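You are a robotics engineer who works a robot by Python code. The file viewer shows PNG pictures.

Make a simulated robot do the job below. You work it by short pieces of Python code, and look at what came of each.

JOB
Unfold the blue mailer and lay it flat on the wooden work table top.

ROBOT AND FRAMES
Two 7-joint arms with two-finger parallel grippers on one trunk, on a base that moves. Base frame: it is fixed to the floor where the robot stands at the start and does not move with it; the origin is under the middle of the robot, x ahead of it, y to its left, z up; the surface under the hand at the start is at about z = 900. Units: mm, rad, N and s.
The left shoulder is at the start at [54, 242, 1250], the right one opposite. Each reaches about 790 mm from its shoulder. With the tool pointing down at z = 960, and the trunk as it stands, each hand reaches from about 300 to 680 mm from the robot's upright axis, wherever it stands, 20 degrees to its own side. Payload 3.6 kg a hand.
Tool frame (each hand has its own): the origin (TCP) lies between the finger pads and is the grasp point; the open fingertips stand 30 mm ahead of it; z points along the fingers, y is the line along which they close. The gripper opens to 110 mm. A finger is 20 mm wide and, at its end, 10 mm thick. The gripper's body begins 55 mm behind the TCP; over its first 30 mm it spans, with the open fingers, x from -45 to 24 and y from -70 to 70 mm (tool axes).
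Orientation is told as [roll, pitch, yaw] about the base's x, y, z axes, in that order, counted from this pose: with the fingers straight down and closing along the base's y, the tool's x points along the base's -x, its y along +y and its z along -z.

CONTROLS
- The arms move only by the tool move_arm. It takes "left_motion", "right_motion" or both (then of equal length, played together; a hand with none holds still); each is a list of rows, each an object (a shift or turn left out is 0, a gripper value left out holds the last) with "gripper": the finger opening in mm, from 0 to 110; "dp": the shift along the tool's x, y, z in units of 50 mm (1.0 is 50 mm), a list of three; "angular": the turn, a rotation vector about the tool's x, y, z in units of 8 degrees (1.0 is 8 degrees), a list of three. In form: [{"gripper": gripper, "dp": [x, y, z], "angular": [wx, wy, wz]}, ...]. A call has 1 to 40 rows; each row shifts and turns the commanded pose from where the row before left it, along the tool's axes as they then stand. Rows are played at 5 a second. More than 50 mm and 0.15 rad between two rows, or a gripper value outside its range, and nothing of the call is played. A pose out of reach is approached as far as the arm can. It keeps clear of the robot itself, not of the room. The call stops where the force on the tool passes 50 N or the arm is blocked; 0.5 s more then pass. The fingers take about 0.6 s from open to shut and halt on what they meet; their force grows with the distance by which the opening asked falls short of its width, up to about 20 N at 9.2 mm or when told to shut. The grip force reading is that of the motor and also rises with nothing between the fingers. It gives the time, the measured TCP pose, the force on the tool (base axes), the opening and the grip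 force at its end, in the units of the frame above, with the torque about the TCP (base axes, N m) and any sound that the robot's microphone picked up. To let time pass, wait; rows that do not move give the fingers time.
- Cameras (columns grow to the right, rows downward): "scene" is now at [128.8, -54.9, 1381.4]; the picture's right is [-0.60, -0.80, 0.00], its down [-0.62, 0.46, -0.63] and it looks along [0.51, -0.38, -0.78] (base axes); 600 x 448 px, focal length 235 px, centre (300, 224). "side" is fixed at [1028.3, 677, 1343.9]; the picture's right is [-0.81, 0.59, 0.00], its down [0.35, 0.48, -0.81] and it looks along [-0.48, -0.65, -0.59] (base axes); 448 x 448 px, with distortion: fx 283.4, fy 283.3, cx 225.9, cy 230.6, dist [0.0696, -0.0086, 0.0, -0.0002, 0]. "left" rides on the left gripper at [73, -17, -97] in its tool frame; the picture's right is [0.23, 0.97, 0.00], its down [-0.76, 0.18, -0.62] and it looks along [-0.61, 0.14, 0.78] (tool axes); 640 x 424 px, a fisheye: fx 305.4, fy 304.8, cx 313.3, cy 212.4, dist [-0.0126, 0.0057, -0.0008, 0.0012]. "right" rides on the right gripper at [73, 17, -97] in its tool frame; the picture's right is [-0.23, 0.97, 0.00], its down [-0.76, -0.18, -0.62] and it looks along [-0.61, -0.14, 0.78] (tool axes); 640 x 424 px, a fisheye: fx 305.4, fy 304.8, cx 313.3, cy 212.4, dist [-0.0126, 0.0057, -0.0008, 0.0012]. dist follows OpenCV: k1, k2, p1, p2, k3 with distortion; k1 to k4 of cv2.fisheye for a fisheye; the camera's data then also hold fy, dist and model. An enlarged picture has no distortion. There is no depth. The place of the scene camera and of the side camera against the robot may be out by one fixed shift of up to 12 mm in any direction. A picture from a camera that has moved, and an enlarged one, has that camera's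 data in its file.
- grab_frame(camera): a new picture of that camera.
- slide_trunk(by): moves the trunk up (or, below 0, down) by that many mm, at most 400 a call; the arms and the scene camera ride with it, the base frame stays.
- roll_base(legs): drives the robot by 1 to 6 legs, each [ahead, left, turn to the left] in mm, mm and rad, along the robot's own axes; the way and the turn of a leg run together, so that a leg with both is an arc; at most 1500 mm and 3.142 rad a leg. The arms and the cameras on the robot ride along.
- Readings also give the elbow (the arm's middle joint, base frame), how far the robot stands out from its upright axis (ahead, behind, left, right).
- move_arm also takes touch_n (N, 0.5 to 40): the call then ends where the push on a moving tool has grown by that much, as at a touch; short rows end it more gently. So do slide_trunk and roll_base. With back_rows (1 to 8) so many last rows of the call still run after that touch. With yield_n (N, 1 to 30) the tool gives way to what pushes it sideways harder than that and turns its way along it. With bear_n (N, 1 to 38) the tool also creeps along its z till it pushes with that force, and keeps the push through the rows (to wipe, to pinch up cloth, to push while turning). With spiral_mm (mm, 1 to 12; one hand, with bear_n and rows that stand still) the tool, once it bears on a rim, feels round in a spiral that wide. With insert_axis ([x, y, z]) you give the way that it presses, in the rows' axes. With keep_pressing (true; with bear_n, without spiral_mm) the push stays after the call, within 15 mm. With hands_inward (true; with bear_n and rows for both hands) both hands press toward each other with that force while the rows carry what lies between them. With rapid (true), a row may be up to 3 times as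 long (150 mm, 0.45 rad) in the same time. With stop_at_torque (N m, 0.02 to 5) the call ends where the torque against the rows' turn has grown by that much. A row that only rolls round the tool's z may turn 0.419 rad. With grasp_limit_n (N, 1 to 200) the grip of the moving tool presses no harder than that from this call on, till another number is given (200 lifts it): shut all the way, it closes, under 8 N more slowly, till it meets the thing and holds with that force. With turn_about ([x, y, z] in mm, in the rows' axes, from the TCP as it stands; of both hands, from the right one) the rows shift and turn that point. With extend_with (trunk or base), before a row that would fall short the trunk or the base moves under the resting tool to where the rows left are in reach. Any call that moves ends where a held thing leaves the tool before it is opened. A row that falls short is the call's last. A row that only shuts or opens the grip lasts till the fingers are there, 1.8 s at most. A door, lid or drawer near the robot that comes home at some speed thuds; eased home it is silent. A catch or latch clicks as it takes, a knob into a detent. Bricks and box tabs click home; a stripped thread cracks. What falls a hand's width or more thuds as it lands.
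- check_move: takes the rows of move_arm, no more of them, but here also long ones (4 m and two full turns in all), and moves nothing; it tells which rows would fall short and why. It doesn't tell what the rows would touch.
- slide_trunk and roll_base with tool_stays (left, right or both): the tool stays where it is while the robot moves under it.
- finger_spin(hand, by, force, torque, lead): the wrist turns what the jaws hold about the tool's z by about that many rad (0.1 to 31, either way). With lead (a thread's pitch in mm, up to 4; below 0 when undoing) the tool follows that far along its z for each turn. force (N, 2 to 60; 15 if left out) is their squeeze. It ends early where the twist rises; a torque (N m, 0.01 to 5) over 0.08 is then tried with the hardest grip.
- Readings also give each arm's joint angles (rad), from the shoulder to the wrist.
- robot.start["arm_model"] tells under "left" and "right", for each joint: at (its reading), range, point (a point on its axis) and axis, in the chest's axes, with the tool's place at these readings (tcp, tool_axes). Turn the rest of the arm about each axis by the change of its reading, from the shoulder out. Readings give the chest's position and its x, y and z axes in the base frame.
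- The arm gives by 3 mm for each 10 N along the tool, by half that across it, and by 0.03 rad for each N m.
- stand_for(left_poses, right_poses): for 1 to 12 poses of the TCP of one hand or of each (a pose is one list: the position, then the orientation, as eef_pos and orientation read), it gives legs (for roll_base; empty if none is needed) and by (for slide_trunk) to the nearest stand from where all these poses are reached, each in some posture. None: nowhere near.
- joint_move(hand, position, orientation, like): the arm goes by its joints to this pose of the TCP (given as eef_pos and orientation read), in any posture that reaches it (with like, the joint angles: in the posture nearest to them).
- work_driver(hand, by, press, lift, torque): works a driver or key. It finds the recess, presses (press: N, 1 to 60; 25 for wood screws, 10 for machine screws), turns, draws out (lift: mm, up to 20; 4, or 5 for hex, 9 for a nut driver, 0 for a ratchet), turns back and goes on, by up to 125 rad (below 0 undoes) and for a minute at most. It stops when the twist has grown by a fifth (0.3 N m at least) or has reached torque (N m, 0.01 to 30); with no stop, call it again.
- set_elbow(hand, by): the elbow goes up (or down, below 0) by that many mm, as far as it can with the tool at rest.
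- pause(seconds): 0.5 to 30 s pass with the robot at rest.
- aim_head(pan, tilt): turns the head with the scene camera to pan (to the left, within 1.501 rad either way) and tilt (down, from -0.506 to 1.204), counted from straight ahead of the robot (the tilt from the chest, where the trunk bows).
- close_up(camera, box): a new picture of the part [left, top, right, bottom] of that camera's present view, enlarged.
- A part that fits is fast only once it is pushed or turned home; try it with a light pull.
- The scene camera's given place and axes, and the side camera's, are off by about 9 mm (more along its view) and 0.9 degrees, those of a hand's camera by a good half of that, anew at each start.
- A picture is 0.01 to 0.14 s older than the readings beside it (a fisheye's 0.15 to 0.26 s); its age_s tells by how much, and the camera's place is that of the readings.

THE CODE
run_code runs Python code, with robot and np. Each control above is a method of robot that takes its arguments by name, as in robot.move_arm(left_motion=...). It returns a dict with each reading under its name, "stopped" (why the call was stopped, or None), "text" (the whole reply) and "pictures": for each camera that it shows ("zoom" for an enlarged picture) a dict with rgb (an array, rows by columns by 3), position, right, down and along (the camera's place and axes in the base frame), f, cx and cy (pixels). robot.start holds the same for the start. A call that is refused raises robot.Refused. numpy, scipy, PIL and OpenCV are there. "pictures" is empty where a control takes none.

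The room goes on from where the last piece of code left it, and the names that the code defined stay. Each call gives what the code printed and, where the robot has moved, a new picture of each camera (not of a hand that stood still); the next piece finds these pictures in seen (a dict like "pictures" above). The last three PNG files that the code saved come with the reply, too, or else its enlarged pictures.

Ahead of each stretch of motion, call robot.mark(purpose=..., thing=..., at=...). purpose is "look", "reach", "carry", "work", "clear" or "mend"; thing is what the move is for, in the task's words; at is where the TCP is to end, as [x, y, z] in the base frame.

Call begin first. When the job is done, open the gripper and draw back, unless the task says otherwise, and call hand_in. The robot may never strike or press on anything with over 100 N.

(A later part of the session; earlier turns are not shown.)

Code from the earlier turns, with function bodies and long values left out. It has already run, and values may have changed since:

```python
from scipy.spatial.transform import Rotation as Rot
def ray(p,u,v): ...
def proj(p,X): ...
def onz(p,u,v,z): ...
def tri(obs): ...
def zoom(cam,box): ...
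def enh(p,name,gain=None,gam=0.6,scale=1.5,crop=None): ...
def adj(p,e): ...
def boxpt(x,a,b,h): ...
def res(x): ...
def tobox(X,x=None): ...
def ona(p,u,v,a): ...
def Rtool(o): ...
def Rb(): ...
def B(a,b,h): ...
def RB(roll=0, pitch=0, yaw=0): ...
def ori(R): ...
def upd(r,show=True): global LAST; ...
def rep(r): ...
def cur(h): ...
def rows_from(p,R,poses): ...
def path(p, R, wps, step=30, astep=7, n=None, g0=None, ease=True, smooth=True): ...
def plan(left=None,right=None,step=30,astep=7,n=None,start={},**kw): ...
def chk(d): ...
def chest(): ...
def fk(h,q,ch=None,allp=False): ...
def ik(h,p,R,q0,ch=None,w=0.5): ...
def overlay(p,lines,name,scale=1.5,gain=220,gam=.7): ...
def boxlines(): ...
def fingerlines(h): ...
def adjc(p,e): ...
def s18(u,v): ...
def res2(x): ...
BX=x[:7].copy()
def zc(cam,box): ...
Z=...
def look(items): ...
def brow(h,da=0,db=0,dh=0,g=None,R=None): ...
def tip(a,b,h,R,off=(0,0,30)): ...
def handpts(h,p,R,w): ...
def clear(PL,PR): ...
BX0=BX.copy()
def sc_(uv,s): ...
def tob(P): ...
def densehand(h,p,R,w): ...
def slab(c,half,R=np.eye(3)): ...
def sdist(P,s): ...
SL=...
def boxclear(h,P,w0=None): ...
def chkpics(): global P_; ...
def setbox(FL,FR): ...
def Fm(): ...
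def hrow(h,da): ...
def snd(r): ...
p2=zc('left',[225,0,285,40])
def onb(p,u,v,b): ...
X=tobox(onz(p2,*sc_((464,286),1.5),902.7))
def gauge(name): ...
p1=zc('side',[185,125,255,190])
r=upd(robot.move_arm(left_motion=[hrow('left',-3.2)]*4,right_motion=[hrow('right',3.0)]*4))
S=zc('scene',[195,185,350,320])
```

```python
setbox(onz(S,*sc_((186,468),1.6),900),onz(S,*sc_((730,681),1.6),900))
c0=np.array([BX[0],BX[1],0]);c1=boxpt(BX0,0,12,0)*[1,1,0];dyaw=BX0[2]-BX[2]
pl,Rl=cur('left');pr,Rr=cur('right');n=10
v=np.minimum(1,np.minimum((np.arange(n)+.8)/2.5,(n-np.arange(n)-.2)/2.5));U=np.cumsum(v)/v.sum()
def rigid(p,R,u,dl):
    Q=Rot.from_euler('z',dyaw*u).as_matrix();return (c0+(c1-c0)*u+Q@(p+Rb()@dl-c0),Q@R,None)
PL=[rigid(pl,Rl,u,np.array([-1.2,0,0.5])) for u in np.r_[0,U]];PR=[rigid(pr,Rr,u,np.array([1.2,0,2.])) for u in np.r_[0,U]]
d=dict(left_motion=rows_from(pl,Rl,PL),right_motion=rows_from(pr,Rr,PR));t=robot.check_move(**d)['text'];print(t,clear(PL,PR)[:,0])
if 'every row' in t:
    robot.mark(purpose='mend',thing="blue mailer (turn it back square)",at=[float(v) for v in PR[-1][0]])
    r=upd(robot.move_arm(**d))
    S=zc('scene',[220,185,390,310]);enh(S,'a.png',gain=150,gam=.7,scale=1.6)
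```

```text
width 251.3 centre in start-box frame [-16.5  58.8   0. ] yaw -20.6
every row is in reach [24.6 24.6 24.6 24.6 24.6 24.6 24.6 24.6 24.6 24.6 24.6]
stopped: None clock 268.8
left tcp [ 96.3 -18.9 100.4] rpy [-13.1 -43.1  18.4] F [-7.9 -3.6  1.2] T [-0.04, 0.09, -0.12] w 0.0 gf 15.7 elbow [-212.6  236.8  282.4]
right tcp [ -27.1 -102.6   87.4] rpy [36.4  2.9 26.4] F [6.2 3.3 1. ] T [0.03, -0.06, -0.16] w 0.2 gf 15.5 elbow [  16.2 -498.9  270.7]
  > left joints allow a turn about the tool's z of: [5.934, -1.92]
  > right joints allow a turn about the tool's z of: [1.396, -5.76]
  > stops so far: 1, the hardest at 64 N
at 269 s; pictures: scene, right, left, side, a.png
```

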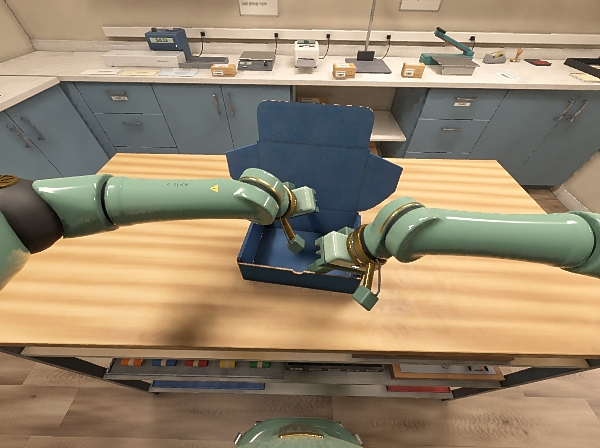

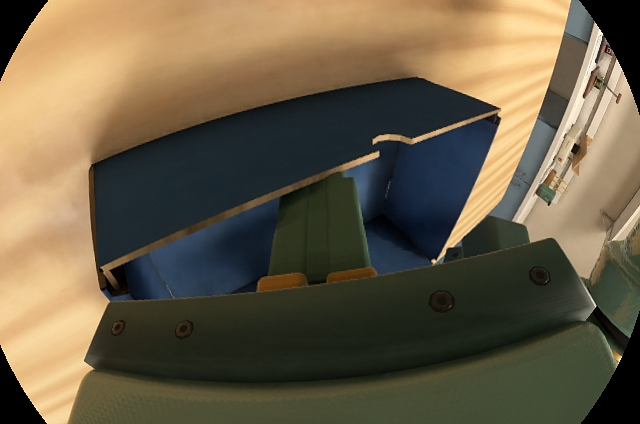

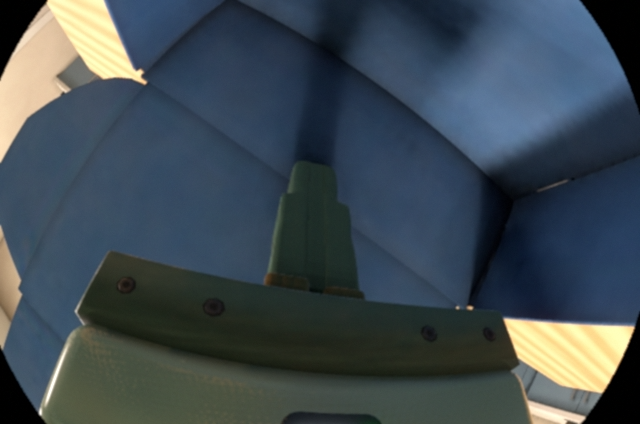

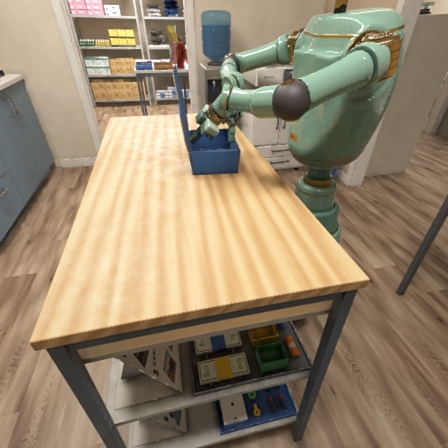

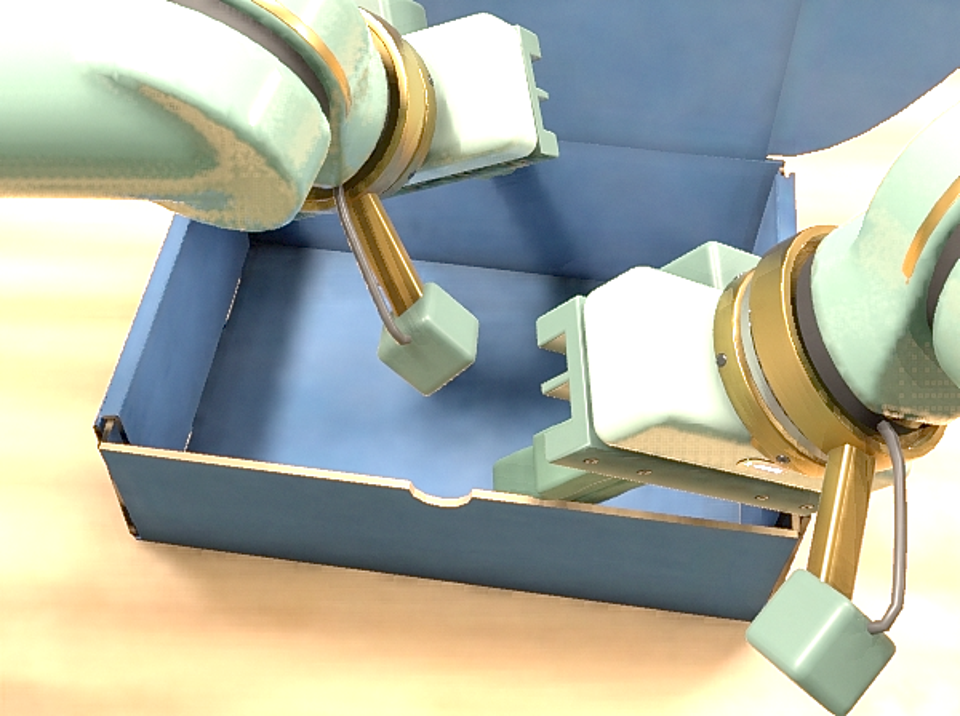

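```python
FL=onz(S,*sc_((136,540),1.6),900);Fm_=onz(S,*sc_((750,619),1.6),900)
u=(FL-Fm_);u/=np.linalg.norm(u);setbox(FL,FL-u*251.7)
overlay(S,boxlines(),'a.png',scale=1.6,gain=170)
Rf=Rot.from_euler('y',-8,degrees=True).as_matrix()
SL.update(rw=slab((0,-122,42),(83,5.5,42)),lw=slab((0,122,42),(83,5.5,42)),front=slab(np.array([-81.7,0,0])+Rf@[0,0,40.5],(1.4,124,40.5),Rf),back=slab(np.array([81.7,0,0])+Rf.T@[0,0,40.5],(1.4,124,40.5),Rf.T),lid=slab(np.array([81.7,0,0])+Rf.T@[0,0,203],(1.4,190,122),Rf.T))
rep(LAST)
pl,Rl=cur('left');pr,Rr=cur('right');n=14
pl=pl+Rb()@[1.5,0,0];pr=pr+Rb()@[-1.5,0,0]
PL=[(pl+Rb()@[-7,0,0],Rl,0)]+path(pl+Rb()@[-7,0,0],Rl,[(B(15,8,88),RB(roll=-10,pitch=-12,yaw=0),50),(B(-5,8,62),RB(),100),(B(-5,8,42),RB(),110)],n=n-1,g0=0)
PR=[(pr+Rb()@[5,0,2],Rr,0)]+path(pr+Rb()@[5,0,2],Rr,[(B(-62,-70,122),RB(roll=28,pitch=-6,yaw=6),0),(B(-20,-122,135),RB(roll=4),25),(B(0,-122.5,115),RB(),30),(B(0,-122.5,78),RB(),30)],n=n-1,g0=0)
boxclear('left',PL);boxclear('right',PR);c=clear(PL,PR);print(c[:,0])
d=dict(left_motion=rows_from(pl,Rl,PL),right_motion=rows_from(pr,Rr,PR));t=robot.check_move(**d)['text'];print(t)
```

```text
width 251.7 centre in start-box frame [2.9 5.9 0. ] yaw -6.6
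stopped: None clock 268.8
left tcp [ 63.5   8.7 100.4] rpy [-24.6 -38.5   0.9] F [-8.5 -1.6  1.2] T [-0.02, 0.09, -0.12] w 0.0 gf 15.7 elbow [-174.3  331.6  282.4]
right tcp [-76.4 -42.7  87.4] rpy [36.2 -5.5 15.1] F [6.8 1.8 1. ] T [0.01, -0.06, -0.16] w 0.2 gf 15.5 elbow [-130.2 -437.6  270.7]
  > left joints allow a turn about the tool's z of: [5.934, -1.92]
  > right joints allow a turn about the tool's z of: [1.396, -5.76]
  > stops so far: 1, the hardest at 64 N
left back 7 | back 10 | back 16 | back 23 | back 31 | back 38 | back 45 | floor 51 | floor 48 | floor 44 | floor 38 | floor 31 | floor 18 | floor 10
right front 8 | front 10 | front 16 | front 23 | front 30 | rw 28 | rw 17 | rw 16 | rw 19 | rw 21 | rw 11 | rw 9 | rw 9 | rw 9
[22.  25.8 33.7 32.  26.1 22.6 23.7 26.6 24.6 24.4 14.4 11.  12.1 12.2]
every row is in reach
at 269 s; pictures: scene, side, a.png
```

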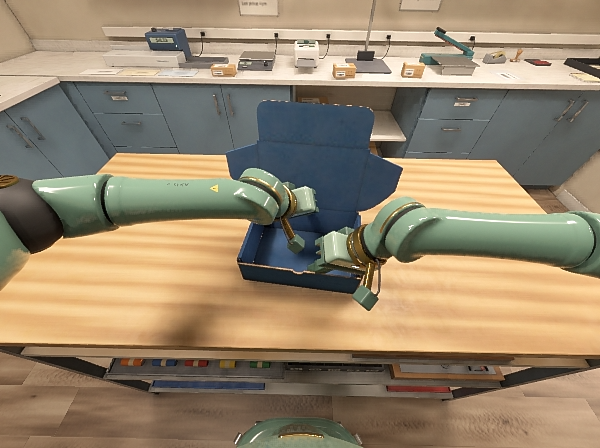

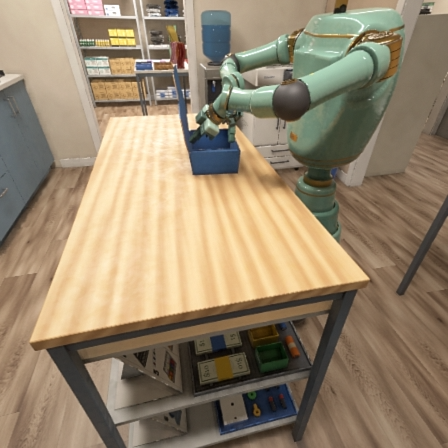

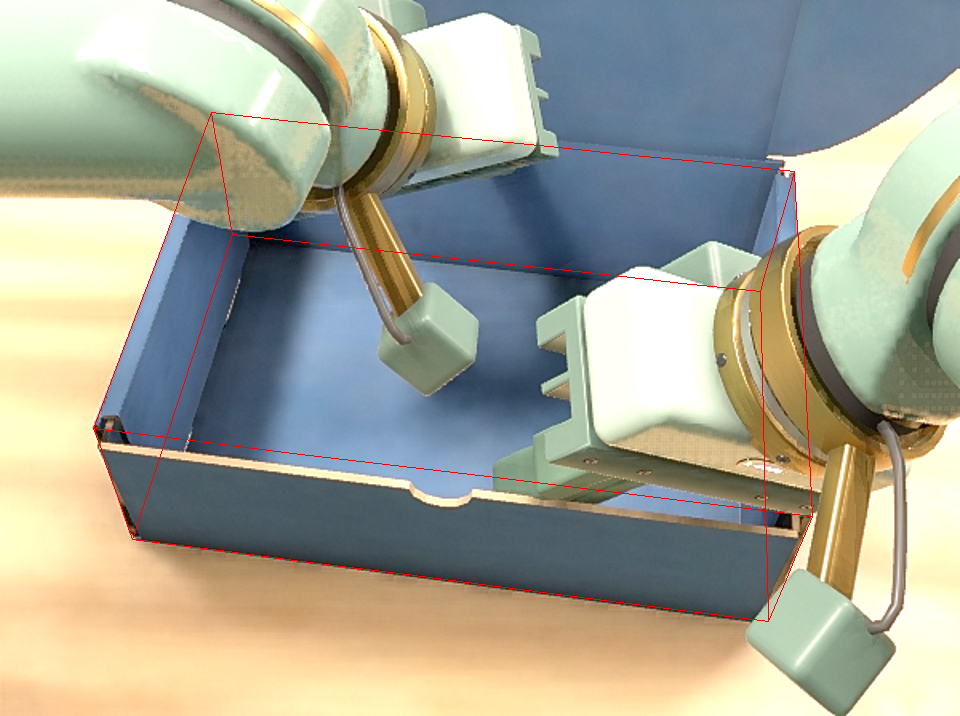

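```python
PL=[(pl+Rb()@[-7,0,0],Rl,0)]+path(pl+Rb()@[-7,0,0],Rl,[(B(15,16,88),RB(roll=-10,pitch=-12,yaw=0),50),(B(-5,20,62),RB(),100),(B(-5,20,41),RB(),110)],n=n-1,g0=0)
PR=[(pr+Rb()@[5,0,2],Rr,0)]+path(pr+Rb()@[5,0,2],Rr,[(B(-62,-70,122),RB(roll=28,pitch=-6,yaw=6),0),(B(-20,-122,137),RB(roll=4),25),(B(0,-122.5,118),RB(),30),(B(0,-122.5,85),RB(),30)],n=n-1,g0=0)
boxclear('left',PL);boxclear('right',PR);c=clear(PL,PR);print(c[:,0])
d=dict(left_motion=rows_from(pl,Rl,PL),right_motion=rows_from(pr,Rr,PR));t=robot.check_move(**d)['text'];print(t)
if 'every row' in t and c[:,0].min()>18:
    robot.mark(purpose='reach',thing="blue mailer's floor and right side wall",at=[float(v) for v in PR[-1][0]])
    r=upd(robot.move_arm(**d))
    robot.mark(purpose='work',thing="blue mailer's floor (hold it down)",at=[float(v) for v in B(-5,20,33)])
    r=upd(robot.move_arm(left_motion=[Z]*4,bear_n=35,keep_pressing=True))
    p=zc('right',[200,0,440,290]);overlay(p,boxlines()+fingerlines('right'),'a.png',scale=1.4,gain=150)
    g=zc('left',[50,50,140,250]);enh(g,'b.png',gain=150,gam=.7,scale=1.5)
```

```text
left back 7 | back 10 | back 16 | back 23 | back 31 | back 38 | back 45 | floor 50 | floor 48 | floor 44 | floor 38 | floor 31 | floor 17 | floor 9
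right front 8 | front 10 | front 15 | front 23 | front 29 | rw 30 | rw 19 | rw 17 | rw 20 | rw 23 | rw 15 | rw 9 | rw 9 | rw 9
[22.  26.1 34.9 33.2 28.7 26.9 29.1 33.4 32.7 34.  25.9 19.7 19.2 19.2]
every row is in reach
stopped: None clock 272.3
left tcp [-2.5 19.6 39.9] rpy [0.3 0.  0.5] F [-0.  -0.6 -0.1] T [0.01, -0.03, -0.02] w 110.1 gf 0.0 elbow [-146.7  259.4  312.5]
right tcp [   0.8 -122.8   84.1] rpy [-0.2  0.2  0.3] F [-0.   0.9  0.3] T [0.01, 0.0, -0.01] w 30.5 gf 0.1 elbow [ -95.4 -389.   343. ]
  > left joints allow a turn about the tool's z of: [4.712, -1.745]
  > right joints allow a turn about the tool's z of: [1.571, -5.061]
  > stops so far: 1, the hardest at 64 N
stopped: None clock 273.4
left tcp [-3.1 18.8 32.5] rpy [ 0.  -0.4  0.5] F [-3.4  3.  33.6] T [0.01, 0.19, -0.01] w 109.2 gf 0.0 elbow [-148.6  257.4  305.2]
right tcp [  -2.2 -122.5   85.8] rpy [-0.3 -0.1  0.4] F [ 0.6  0.4 -0.3] T [0.02, -0.01, 0.01] w 30.5 gf 0.0 elbow [ -95.4 -389.   343. ]
  > left joints allow a turn about the tool's z of: [4.712, -1.745]
  > stops so far: 1, the hardest at 64 N
at 273 s; pictures: scene, right, left, side, a.png, b.png
```

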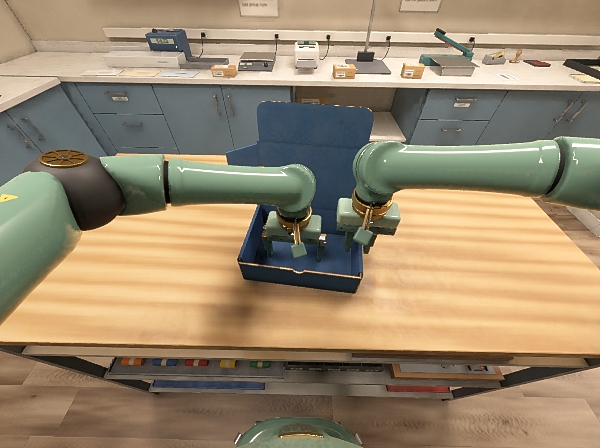

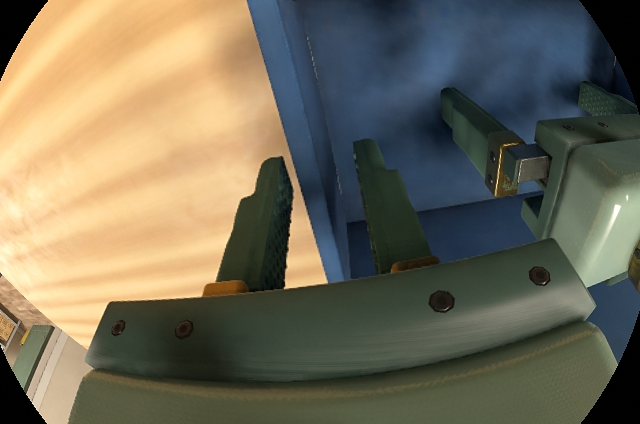

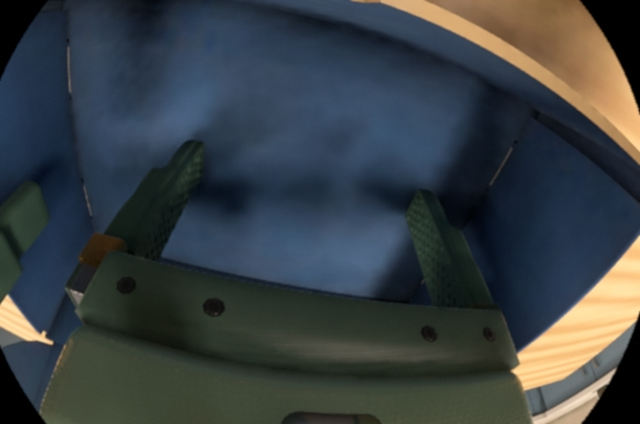

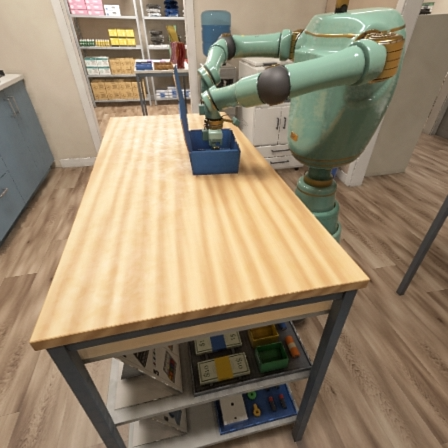

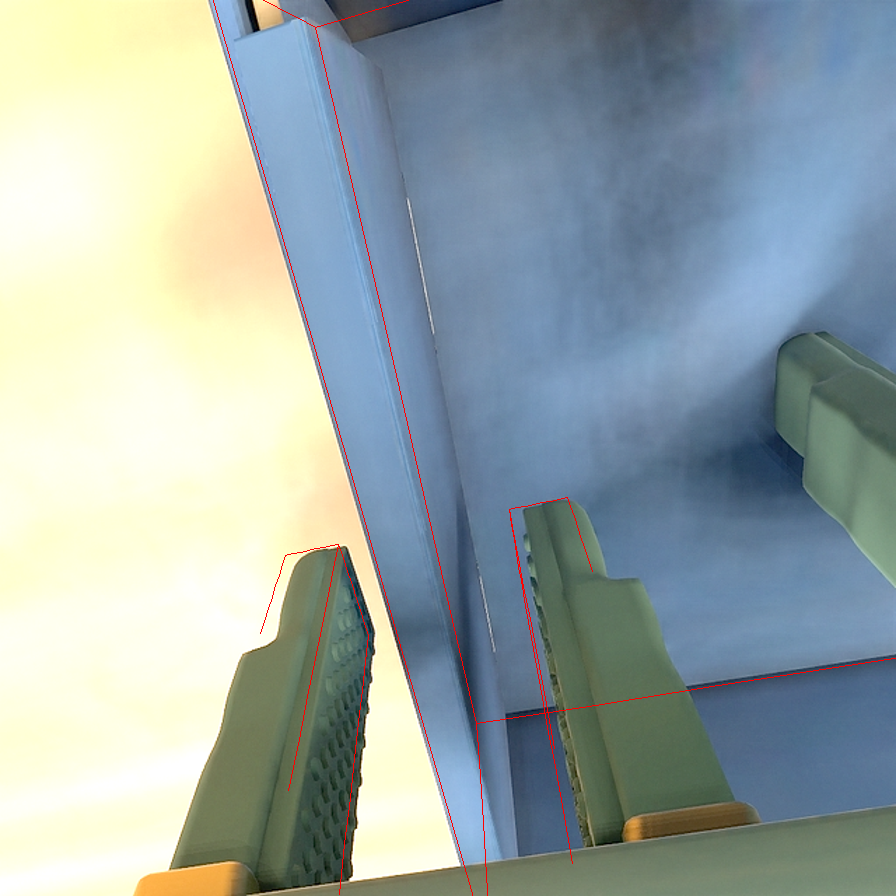

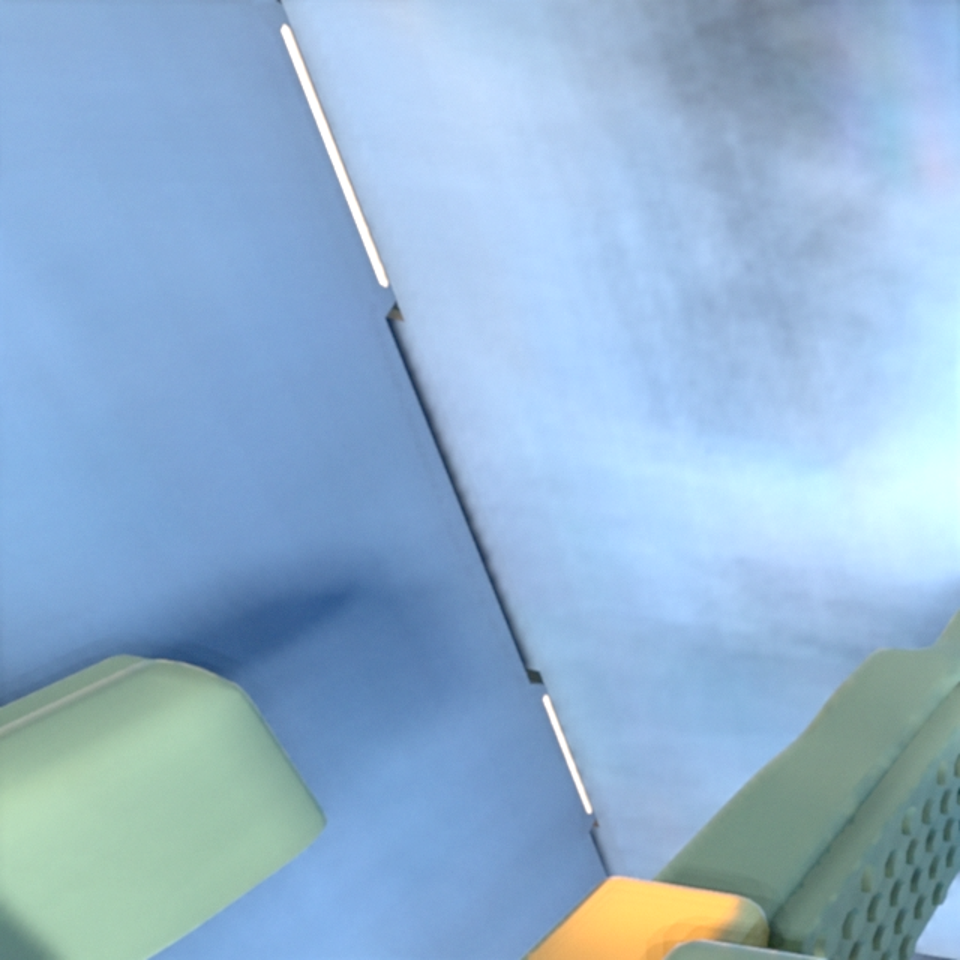

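```python
def rockposes(h,seq,piv,p0,R0_):
    # seq: list of (roll deg, rise mm, gripper); pivot in base frame
    out=[]
    for ro,up,g in seq:
        Q=Rb()@Rot.from_euler('x',ro,degrees=True).as_matrix()@Rb().T
        out.append((piv+Q@(p0-piv)+[0,0,up],Q@R0_,g))
    return out
pr0,Rr0=B(0,-122.5,85),RB();piv=B(0,-122.5,76)
seq=[(2,0,22),(4,0,16),(4,0,0),(4,2.5,0),(4,5,0),(4,7,0)]
up=7
def cyc(up,n,amp=4.5,rise=(1.5,1.0)):
    s=[]
    for k in range(n):
        for f,ro in zip((.33,.66,1),(amp*.2,-amp*.75,-amp)): s.append((ro,up+rise[0]*f,0))
        up+=rise[0]
        for f,ro in zip((.33,.66,1),(-amp*.2,amp*.75,amp)): s.append((ro,up+rise[1]*f,0))
        up+=rise[1]
    return s,up
s,up=cyc(up,2);seq+=s+[s[-1]]*2
PRk=rockposes('right',seq,piv,pr0,Rr0)
robot.mark(purpose='work',thing="blue mailer's right inner wall (rock its tabs out)",at=[float(v) for v in PRk[-1][0]])
r=upd(robot.move_arm(right_motion=rows_from(pr0,Rr0,PRk)))
g=zc('left',[50,50,140,250]);enh(g,'b.png',gain=150,gam=.7,scale=1.5)
p=zc('scene',[325,225,385,300]);enh(p,'a.png',gain=170,gam=.7,scale=1.5)
```

```text
stopped: None clock 278.1
left tcp [-3.4 18.9 34.6] rpy [-1.  -0.1  0.6] F [-4.8  6.6 34.6] T [-0.61, 0.22, 0.05] w 109.2 gf 0.1 elbow [-142.   259.8  305.1]
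right tcp [  -1.5 -125.2   91.2] rpy [ 3.  -0.2  0.3] F [  1.8  -4.  -19.9] T [-0.64, -0.15, -0.18] w 10.6 gf 19.8 elbow [-101.8 -400.7  342.8]
  > right joints allow a turn about the tool's z of: [1.745, -5.236]
  > stops so far: 1, the hardest at 64 N
at 278 s; pictures: scene, right, side, b.png, a.png
```

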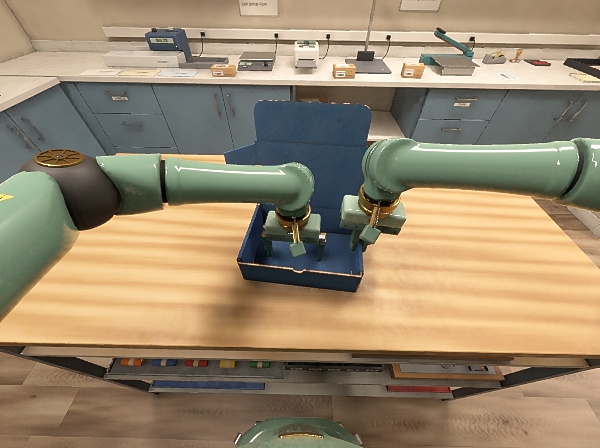

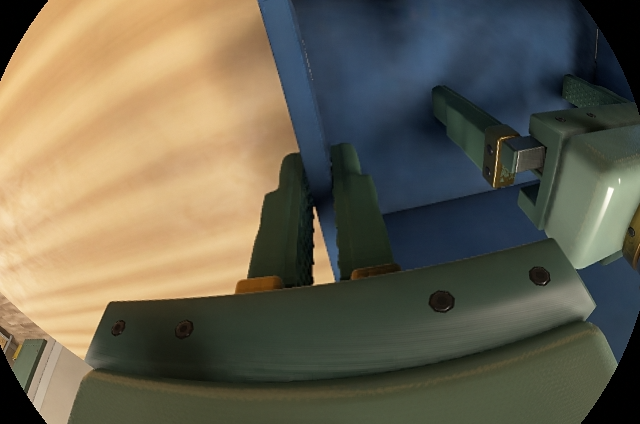

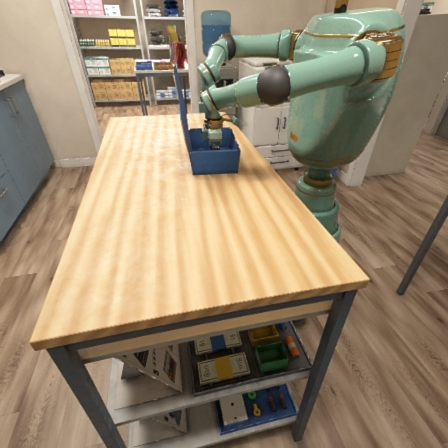

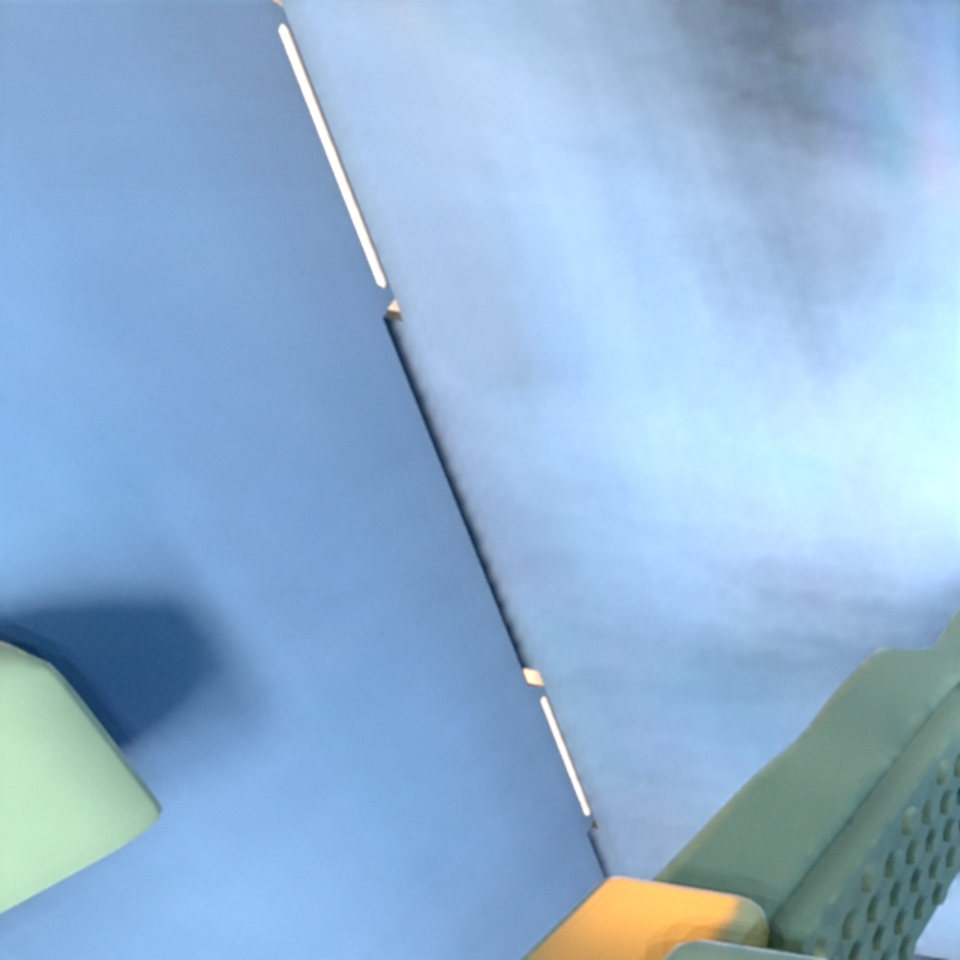

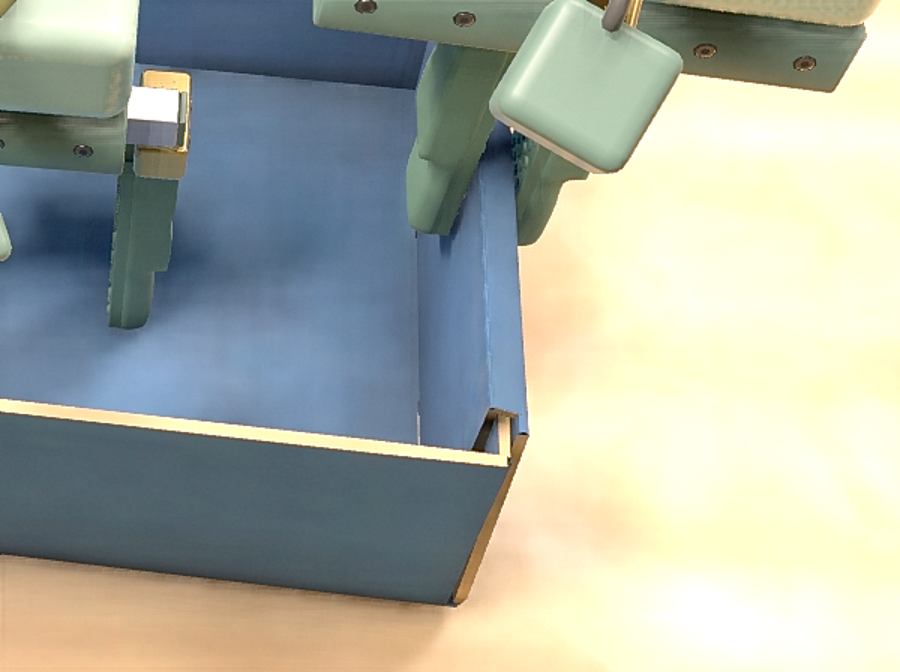

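```python
def gz(): return zc('left',[52,75,92,115])
def strip(ps,name,crop=(170,160,470,480),s=1.6):
    a=np.hstack([p['rgb'][crop[1]:crop[3],crop[0]:crop[2]] for p in ps]);enh(a,name,gain=150,gam=.7,scale=s)
G=[gz()]
last=PRk[-1]
def rock(seq):
    global last,up
    P=rockposes('right',seq,piv,pr0,Rr0);r=upd(robot.move_arm(right_motion=rows_from(last[0],last[1],P)));last=P[-1];up=seq[-1][1];return r
rock([(1,up+.5,0),(-4,up+1,0),(-6,up+1.5,0),(-6,up+1.5,0),(-6,up+1.5,0)]);G.append(gz())
rock([(-1,up+.3,0),(4,up+.6,0),(6,up+1,0),(6,up+1,0),(6,up+1,0)]);G.append(gz())
strip(G,'a.png')
```

```text
stopped: None clock 279.2
left tcp [-1.7 18.4 34.8] rpy [-1.5 -0.2  0.6] F [-5.5  5.9 35.9] T [-0.81, 0.18, -0.03] w 109.2 gf 0.1 elbow [-148.3  261.6  302.9]
right tcp [  -1.2 -122.5   94.9] rpy [-5.2  0.1  0.1] F [  3.2  -0.8 -18.5] T [0.53, 0.02, -0.19] w 9.9 gf 20.6 elbow [ -91.5 -374.   357.2]
  > right joints allow a turn about the tool's z of: [0.698, -4.363]
  > stops so far: 1, the hardest at 64 N
stopped: None clock 280.3
left tcp [-2.8 17.8 35.4] rpy [-1.  -0.2  0.6] F [-4.8  6.  34.9] T [-0.6, 0.18, -0.07] w 109.2 gf 0.1 elbow [-148.3  257.3  302. ]
right tcp [  -2.5 -125.6   93.4] rpy [ 4.3 -0.2  0.1] F [  3.3  -5.6 -18.3] T [-0.6, 0.02, -0.2] w 10.8 gf 20.6 elbow [-100.  -403.4  339.8]
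  > right joints allow a turn about the tool's z of: [1.745, -5.236]
  > stops so far: 1, the hardest at 64 N
at 280 s; pictures: scene, side, a.png
```

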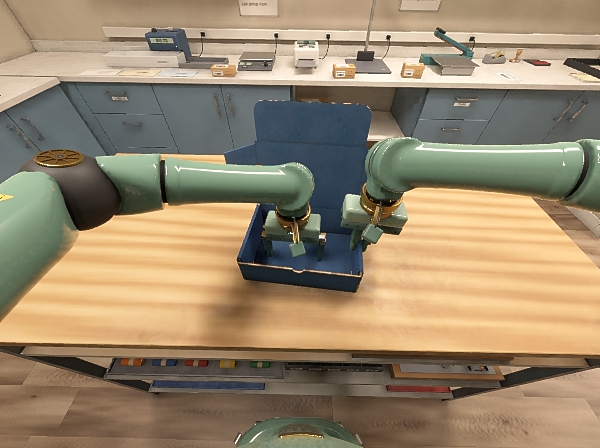

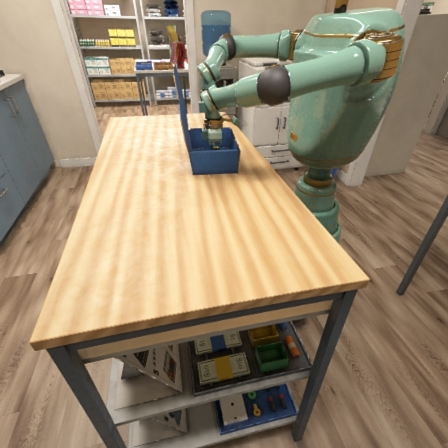

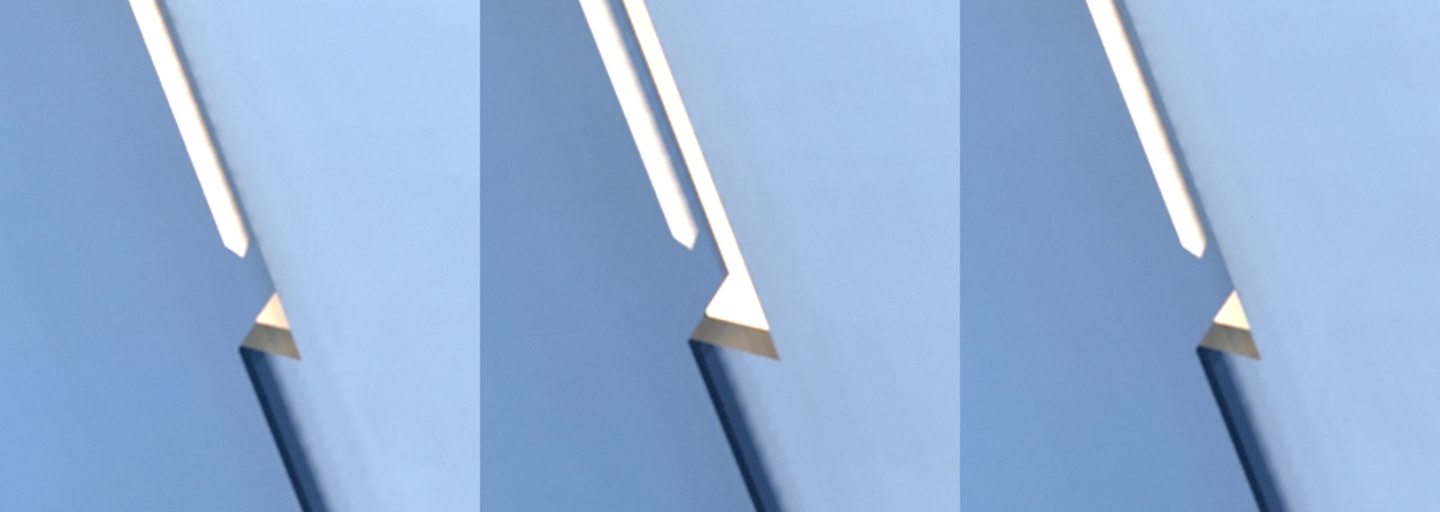

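```python
s,_=cyc(up,4,amp=6,rise=(0.9,0.5))
r=rock(s+[s[-1]]*2);G=[G[-1],gz()]
strip(G,'a.png')
g=zc('left',[30,20,200,260]);enh(g,'b.png',gain=150,gam=.7,scale=1.5)
```

```text
stopped: None clock 285.7
left tcp [-1.7 17.7 35.7] rpy [-0.9 -0.4  0.7] F [-1.8  4.1 33.4] T [-0.55, 0.14, 0.1] w 109.2 gf 0.0 elbow [-146.   258.3  306.2]
right tcp [  -1.6 -126.8  100.5] rpy [4.8 0.1 0.2] F [ -0.8  -6.8 -17.2] T [-0.48, -0.02, -0.15] w 9.9 gf 19.8 elbow [-102.5 -407.9  343. ]
  > right joints allow a turn about the tool's z of: [1.745, -5.236]
  > stops so far: 1, the hardest at 64 N
at 286 s; pictures: scene, right, side, a.png, b.png
```

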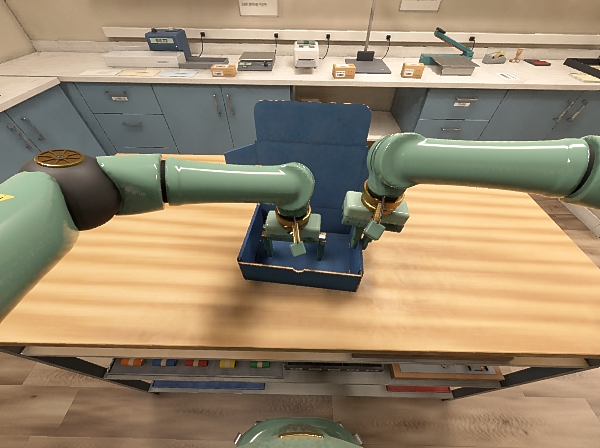

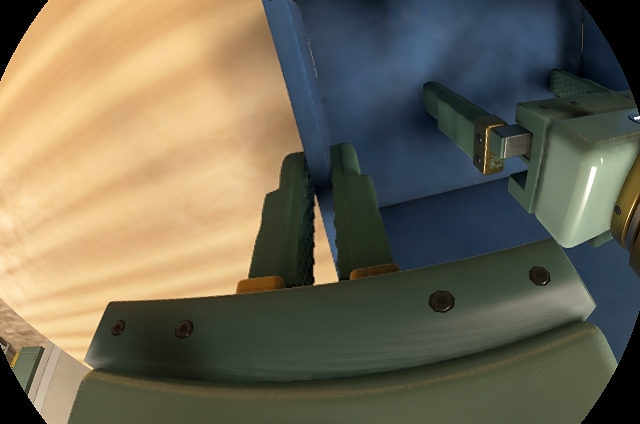

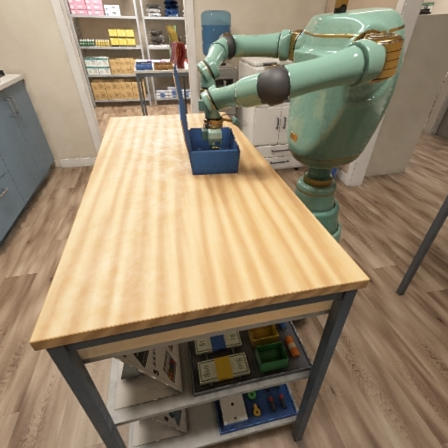

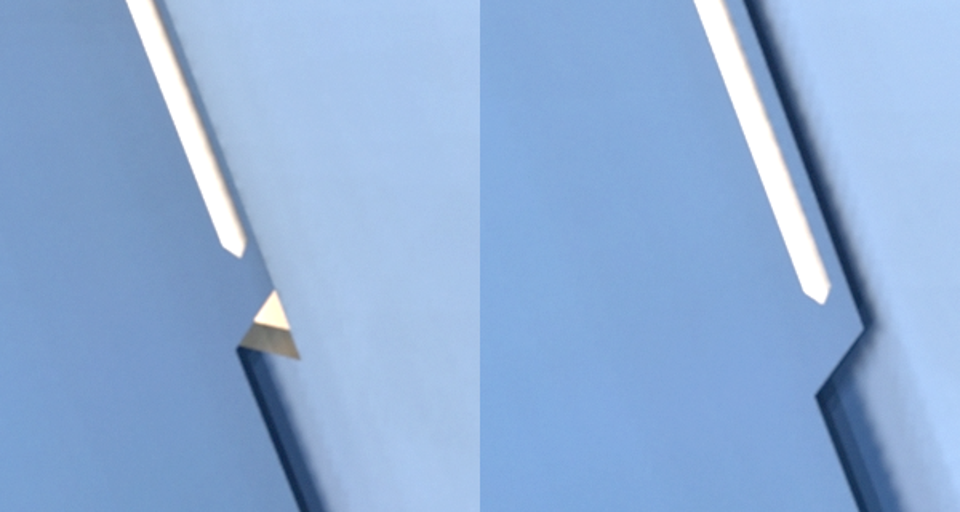

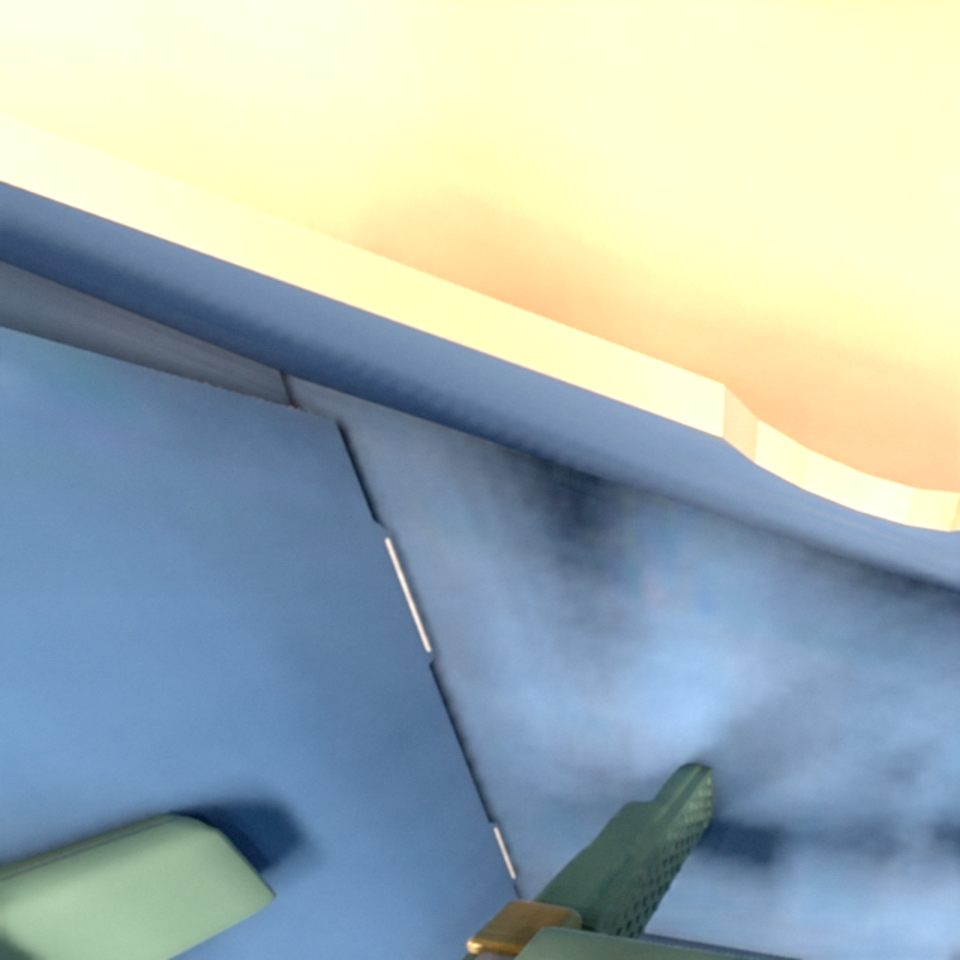

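```python
robot.mark(purpose='clear',thing="blue mailer's right side wall",at=[float(v) for v in B(0,-135,140)])
p0_,R0_=last[0],last[1]
P=[(p0_+[0,0,-4],R0_,0),(p0_+[0,0,-5],R0_,24)]+path(p0_+[0,0,-5],R0_,[(B(0,-132,138),RB(roll=6),40)],n=4,g0=24)
r=upd(robot.move_arm(right_motion=rows_from(p0_,R0_,P)))
p=zc('scene',[270,195,400,305]);enh(p,'a.png',gain=170,gam=.7,scale=1.5)
g=zc('left',[0,0,260,350]);enh(g,'b.png',gain=150,gam=.7,scale=1.5)
```

```text
stopped: None clock 288.1
left tcp [-2.1 17.  32.5] rpy [ 0.1 -0.7  0.8] F [ 1.4  1.9 33.3] T [-0.0, 0.13, 0.08] w 108.7 gf 0.1 elbow [-147.1  254.5  305.9]
right tcp [  -1.7 -132.3  137.6] rpy [ 5.8 -0.2  0.4] F [ 0.6  0.2 -0.2] T [-0.01, 0.02, 0.0] w 40.1 gf 0.0 elbow [-112.8 -418.1  365.1]
  > right joints allow a turn about the tool's z of: [1.745, -5.411]
  > stops so far: 1, the hardest at 64 N
at 288 s; pictures: scene, right, side, a.png, b.png
```

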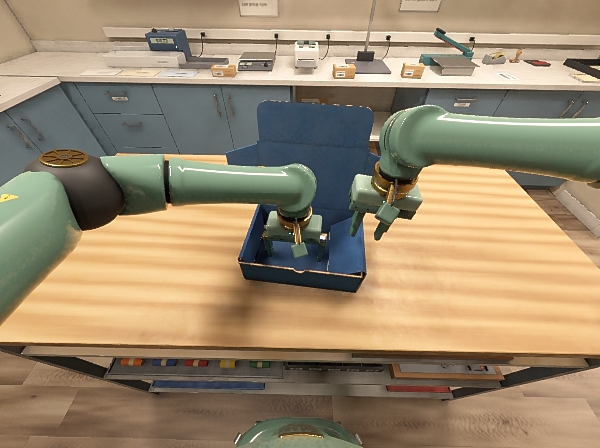

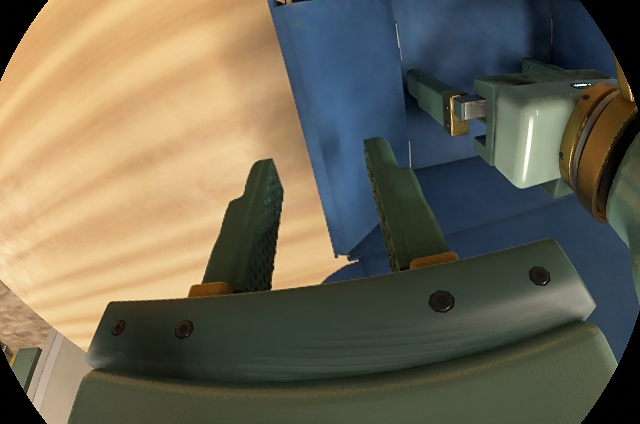

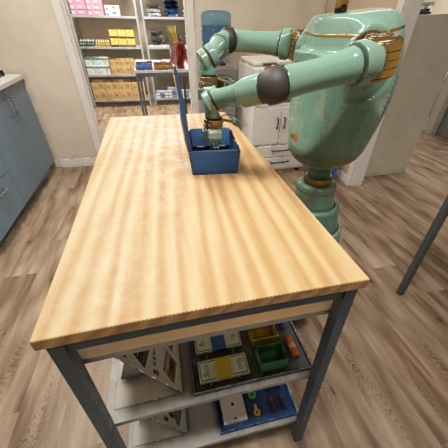

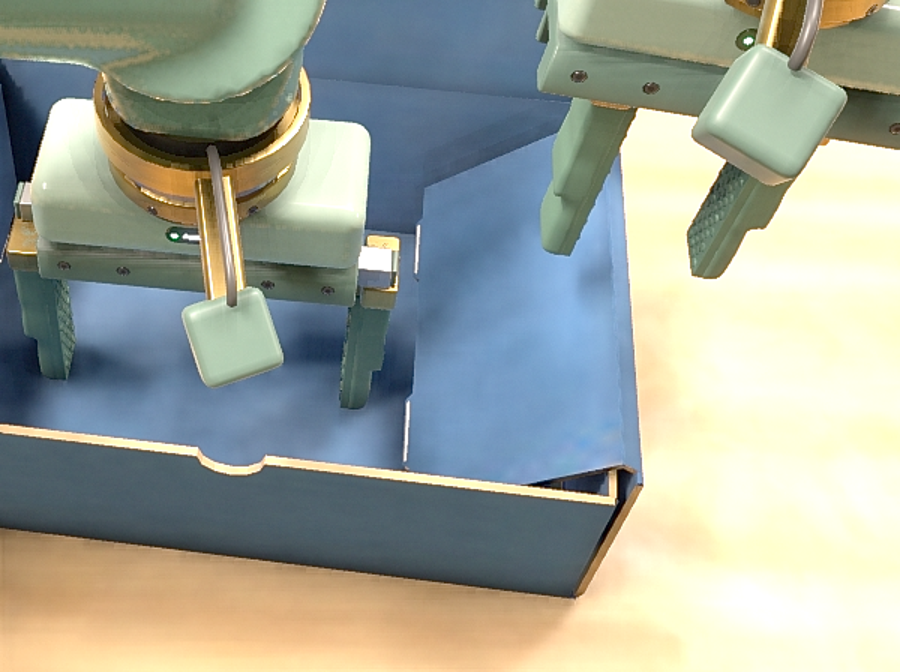

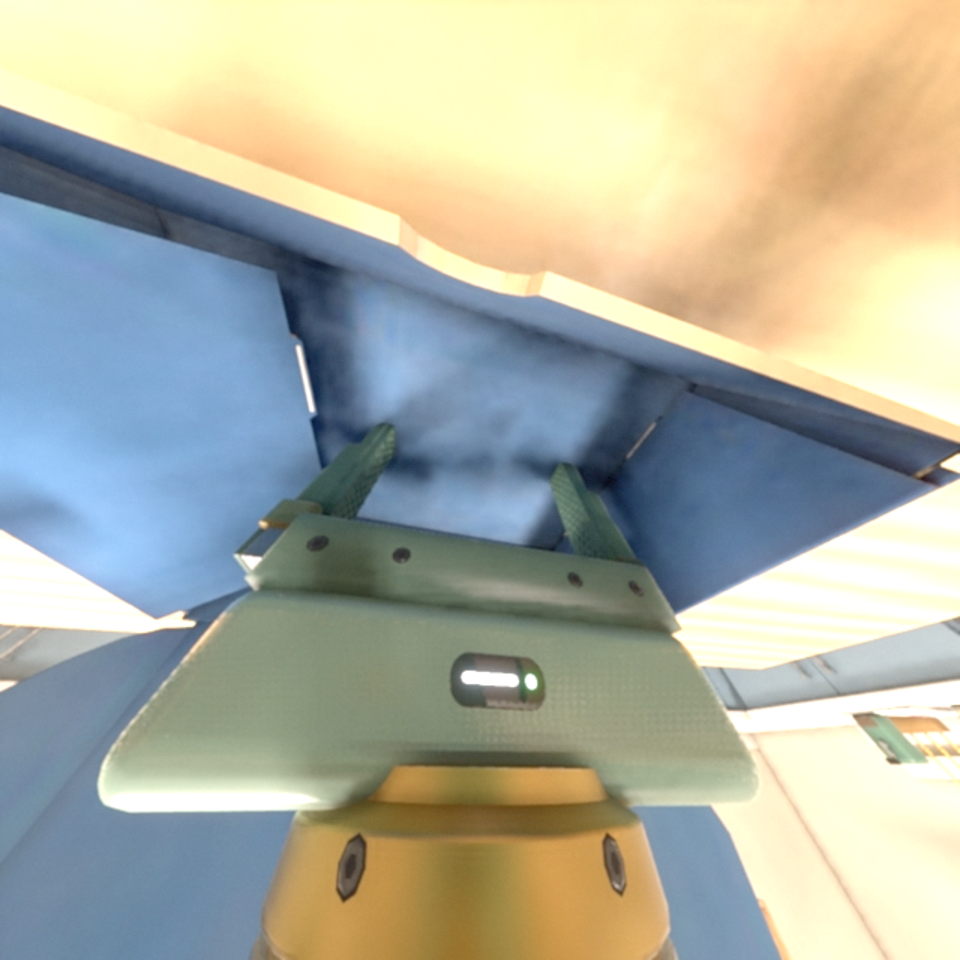

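```python
S=zc('scene',[225,185,390,305]);enh(S,'a.png',gain=170,gam=.7,scale=1.7)
Rc=zc('right',[250,0,480,270]);enh(Rc,'b.png',gain=170,gam=.7,scale=1.5)
```

```text
at 288 s; pictures: a.png, b.png
```

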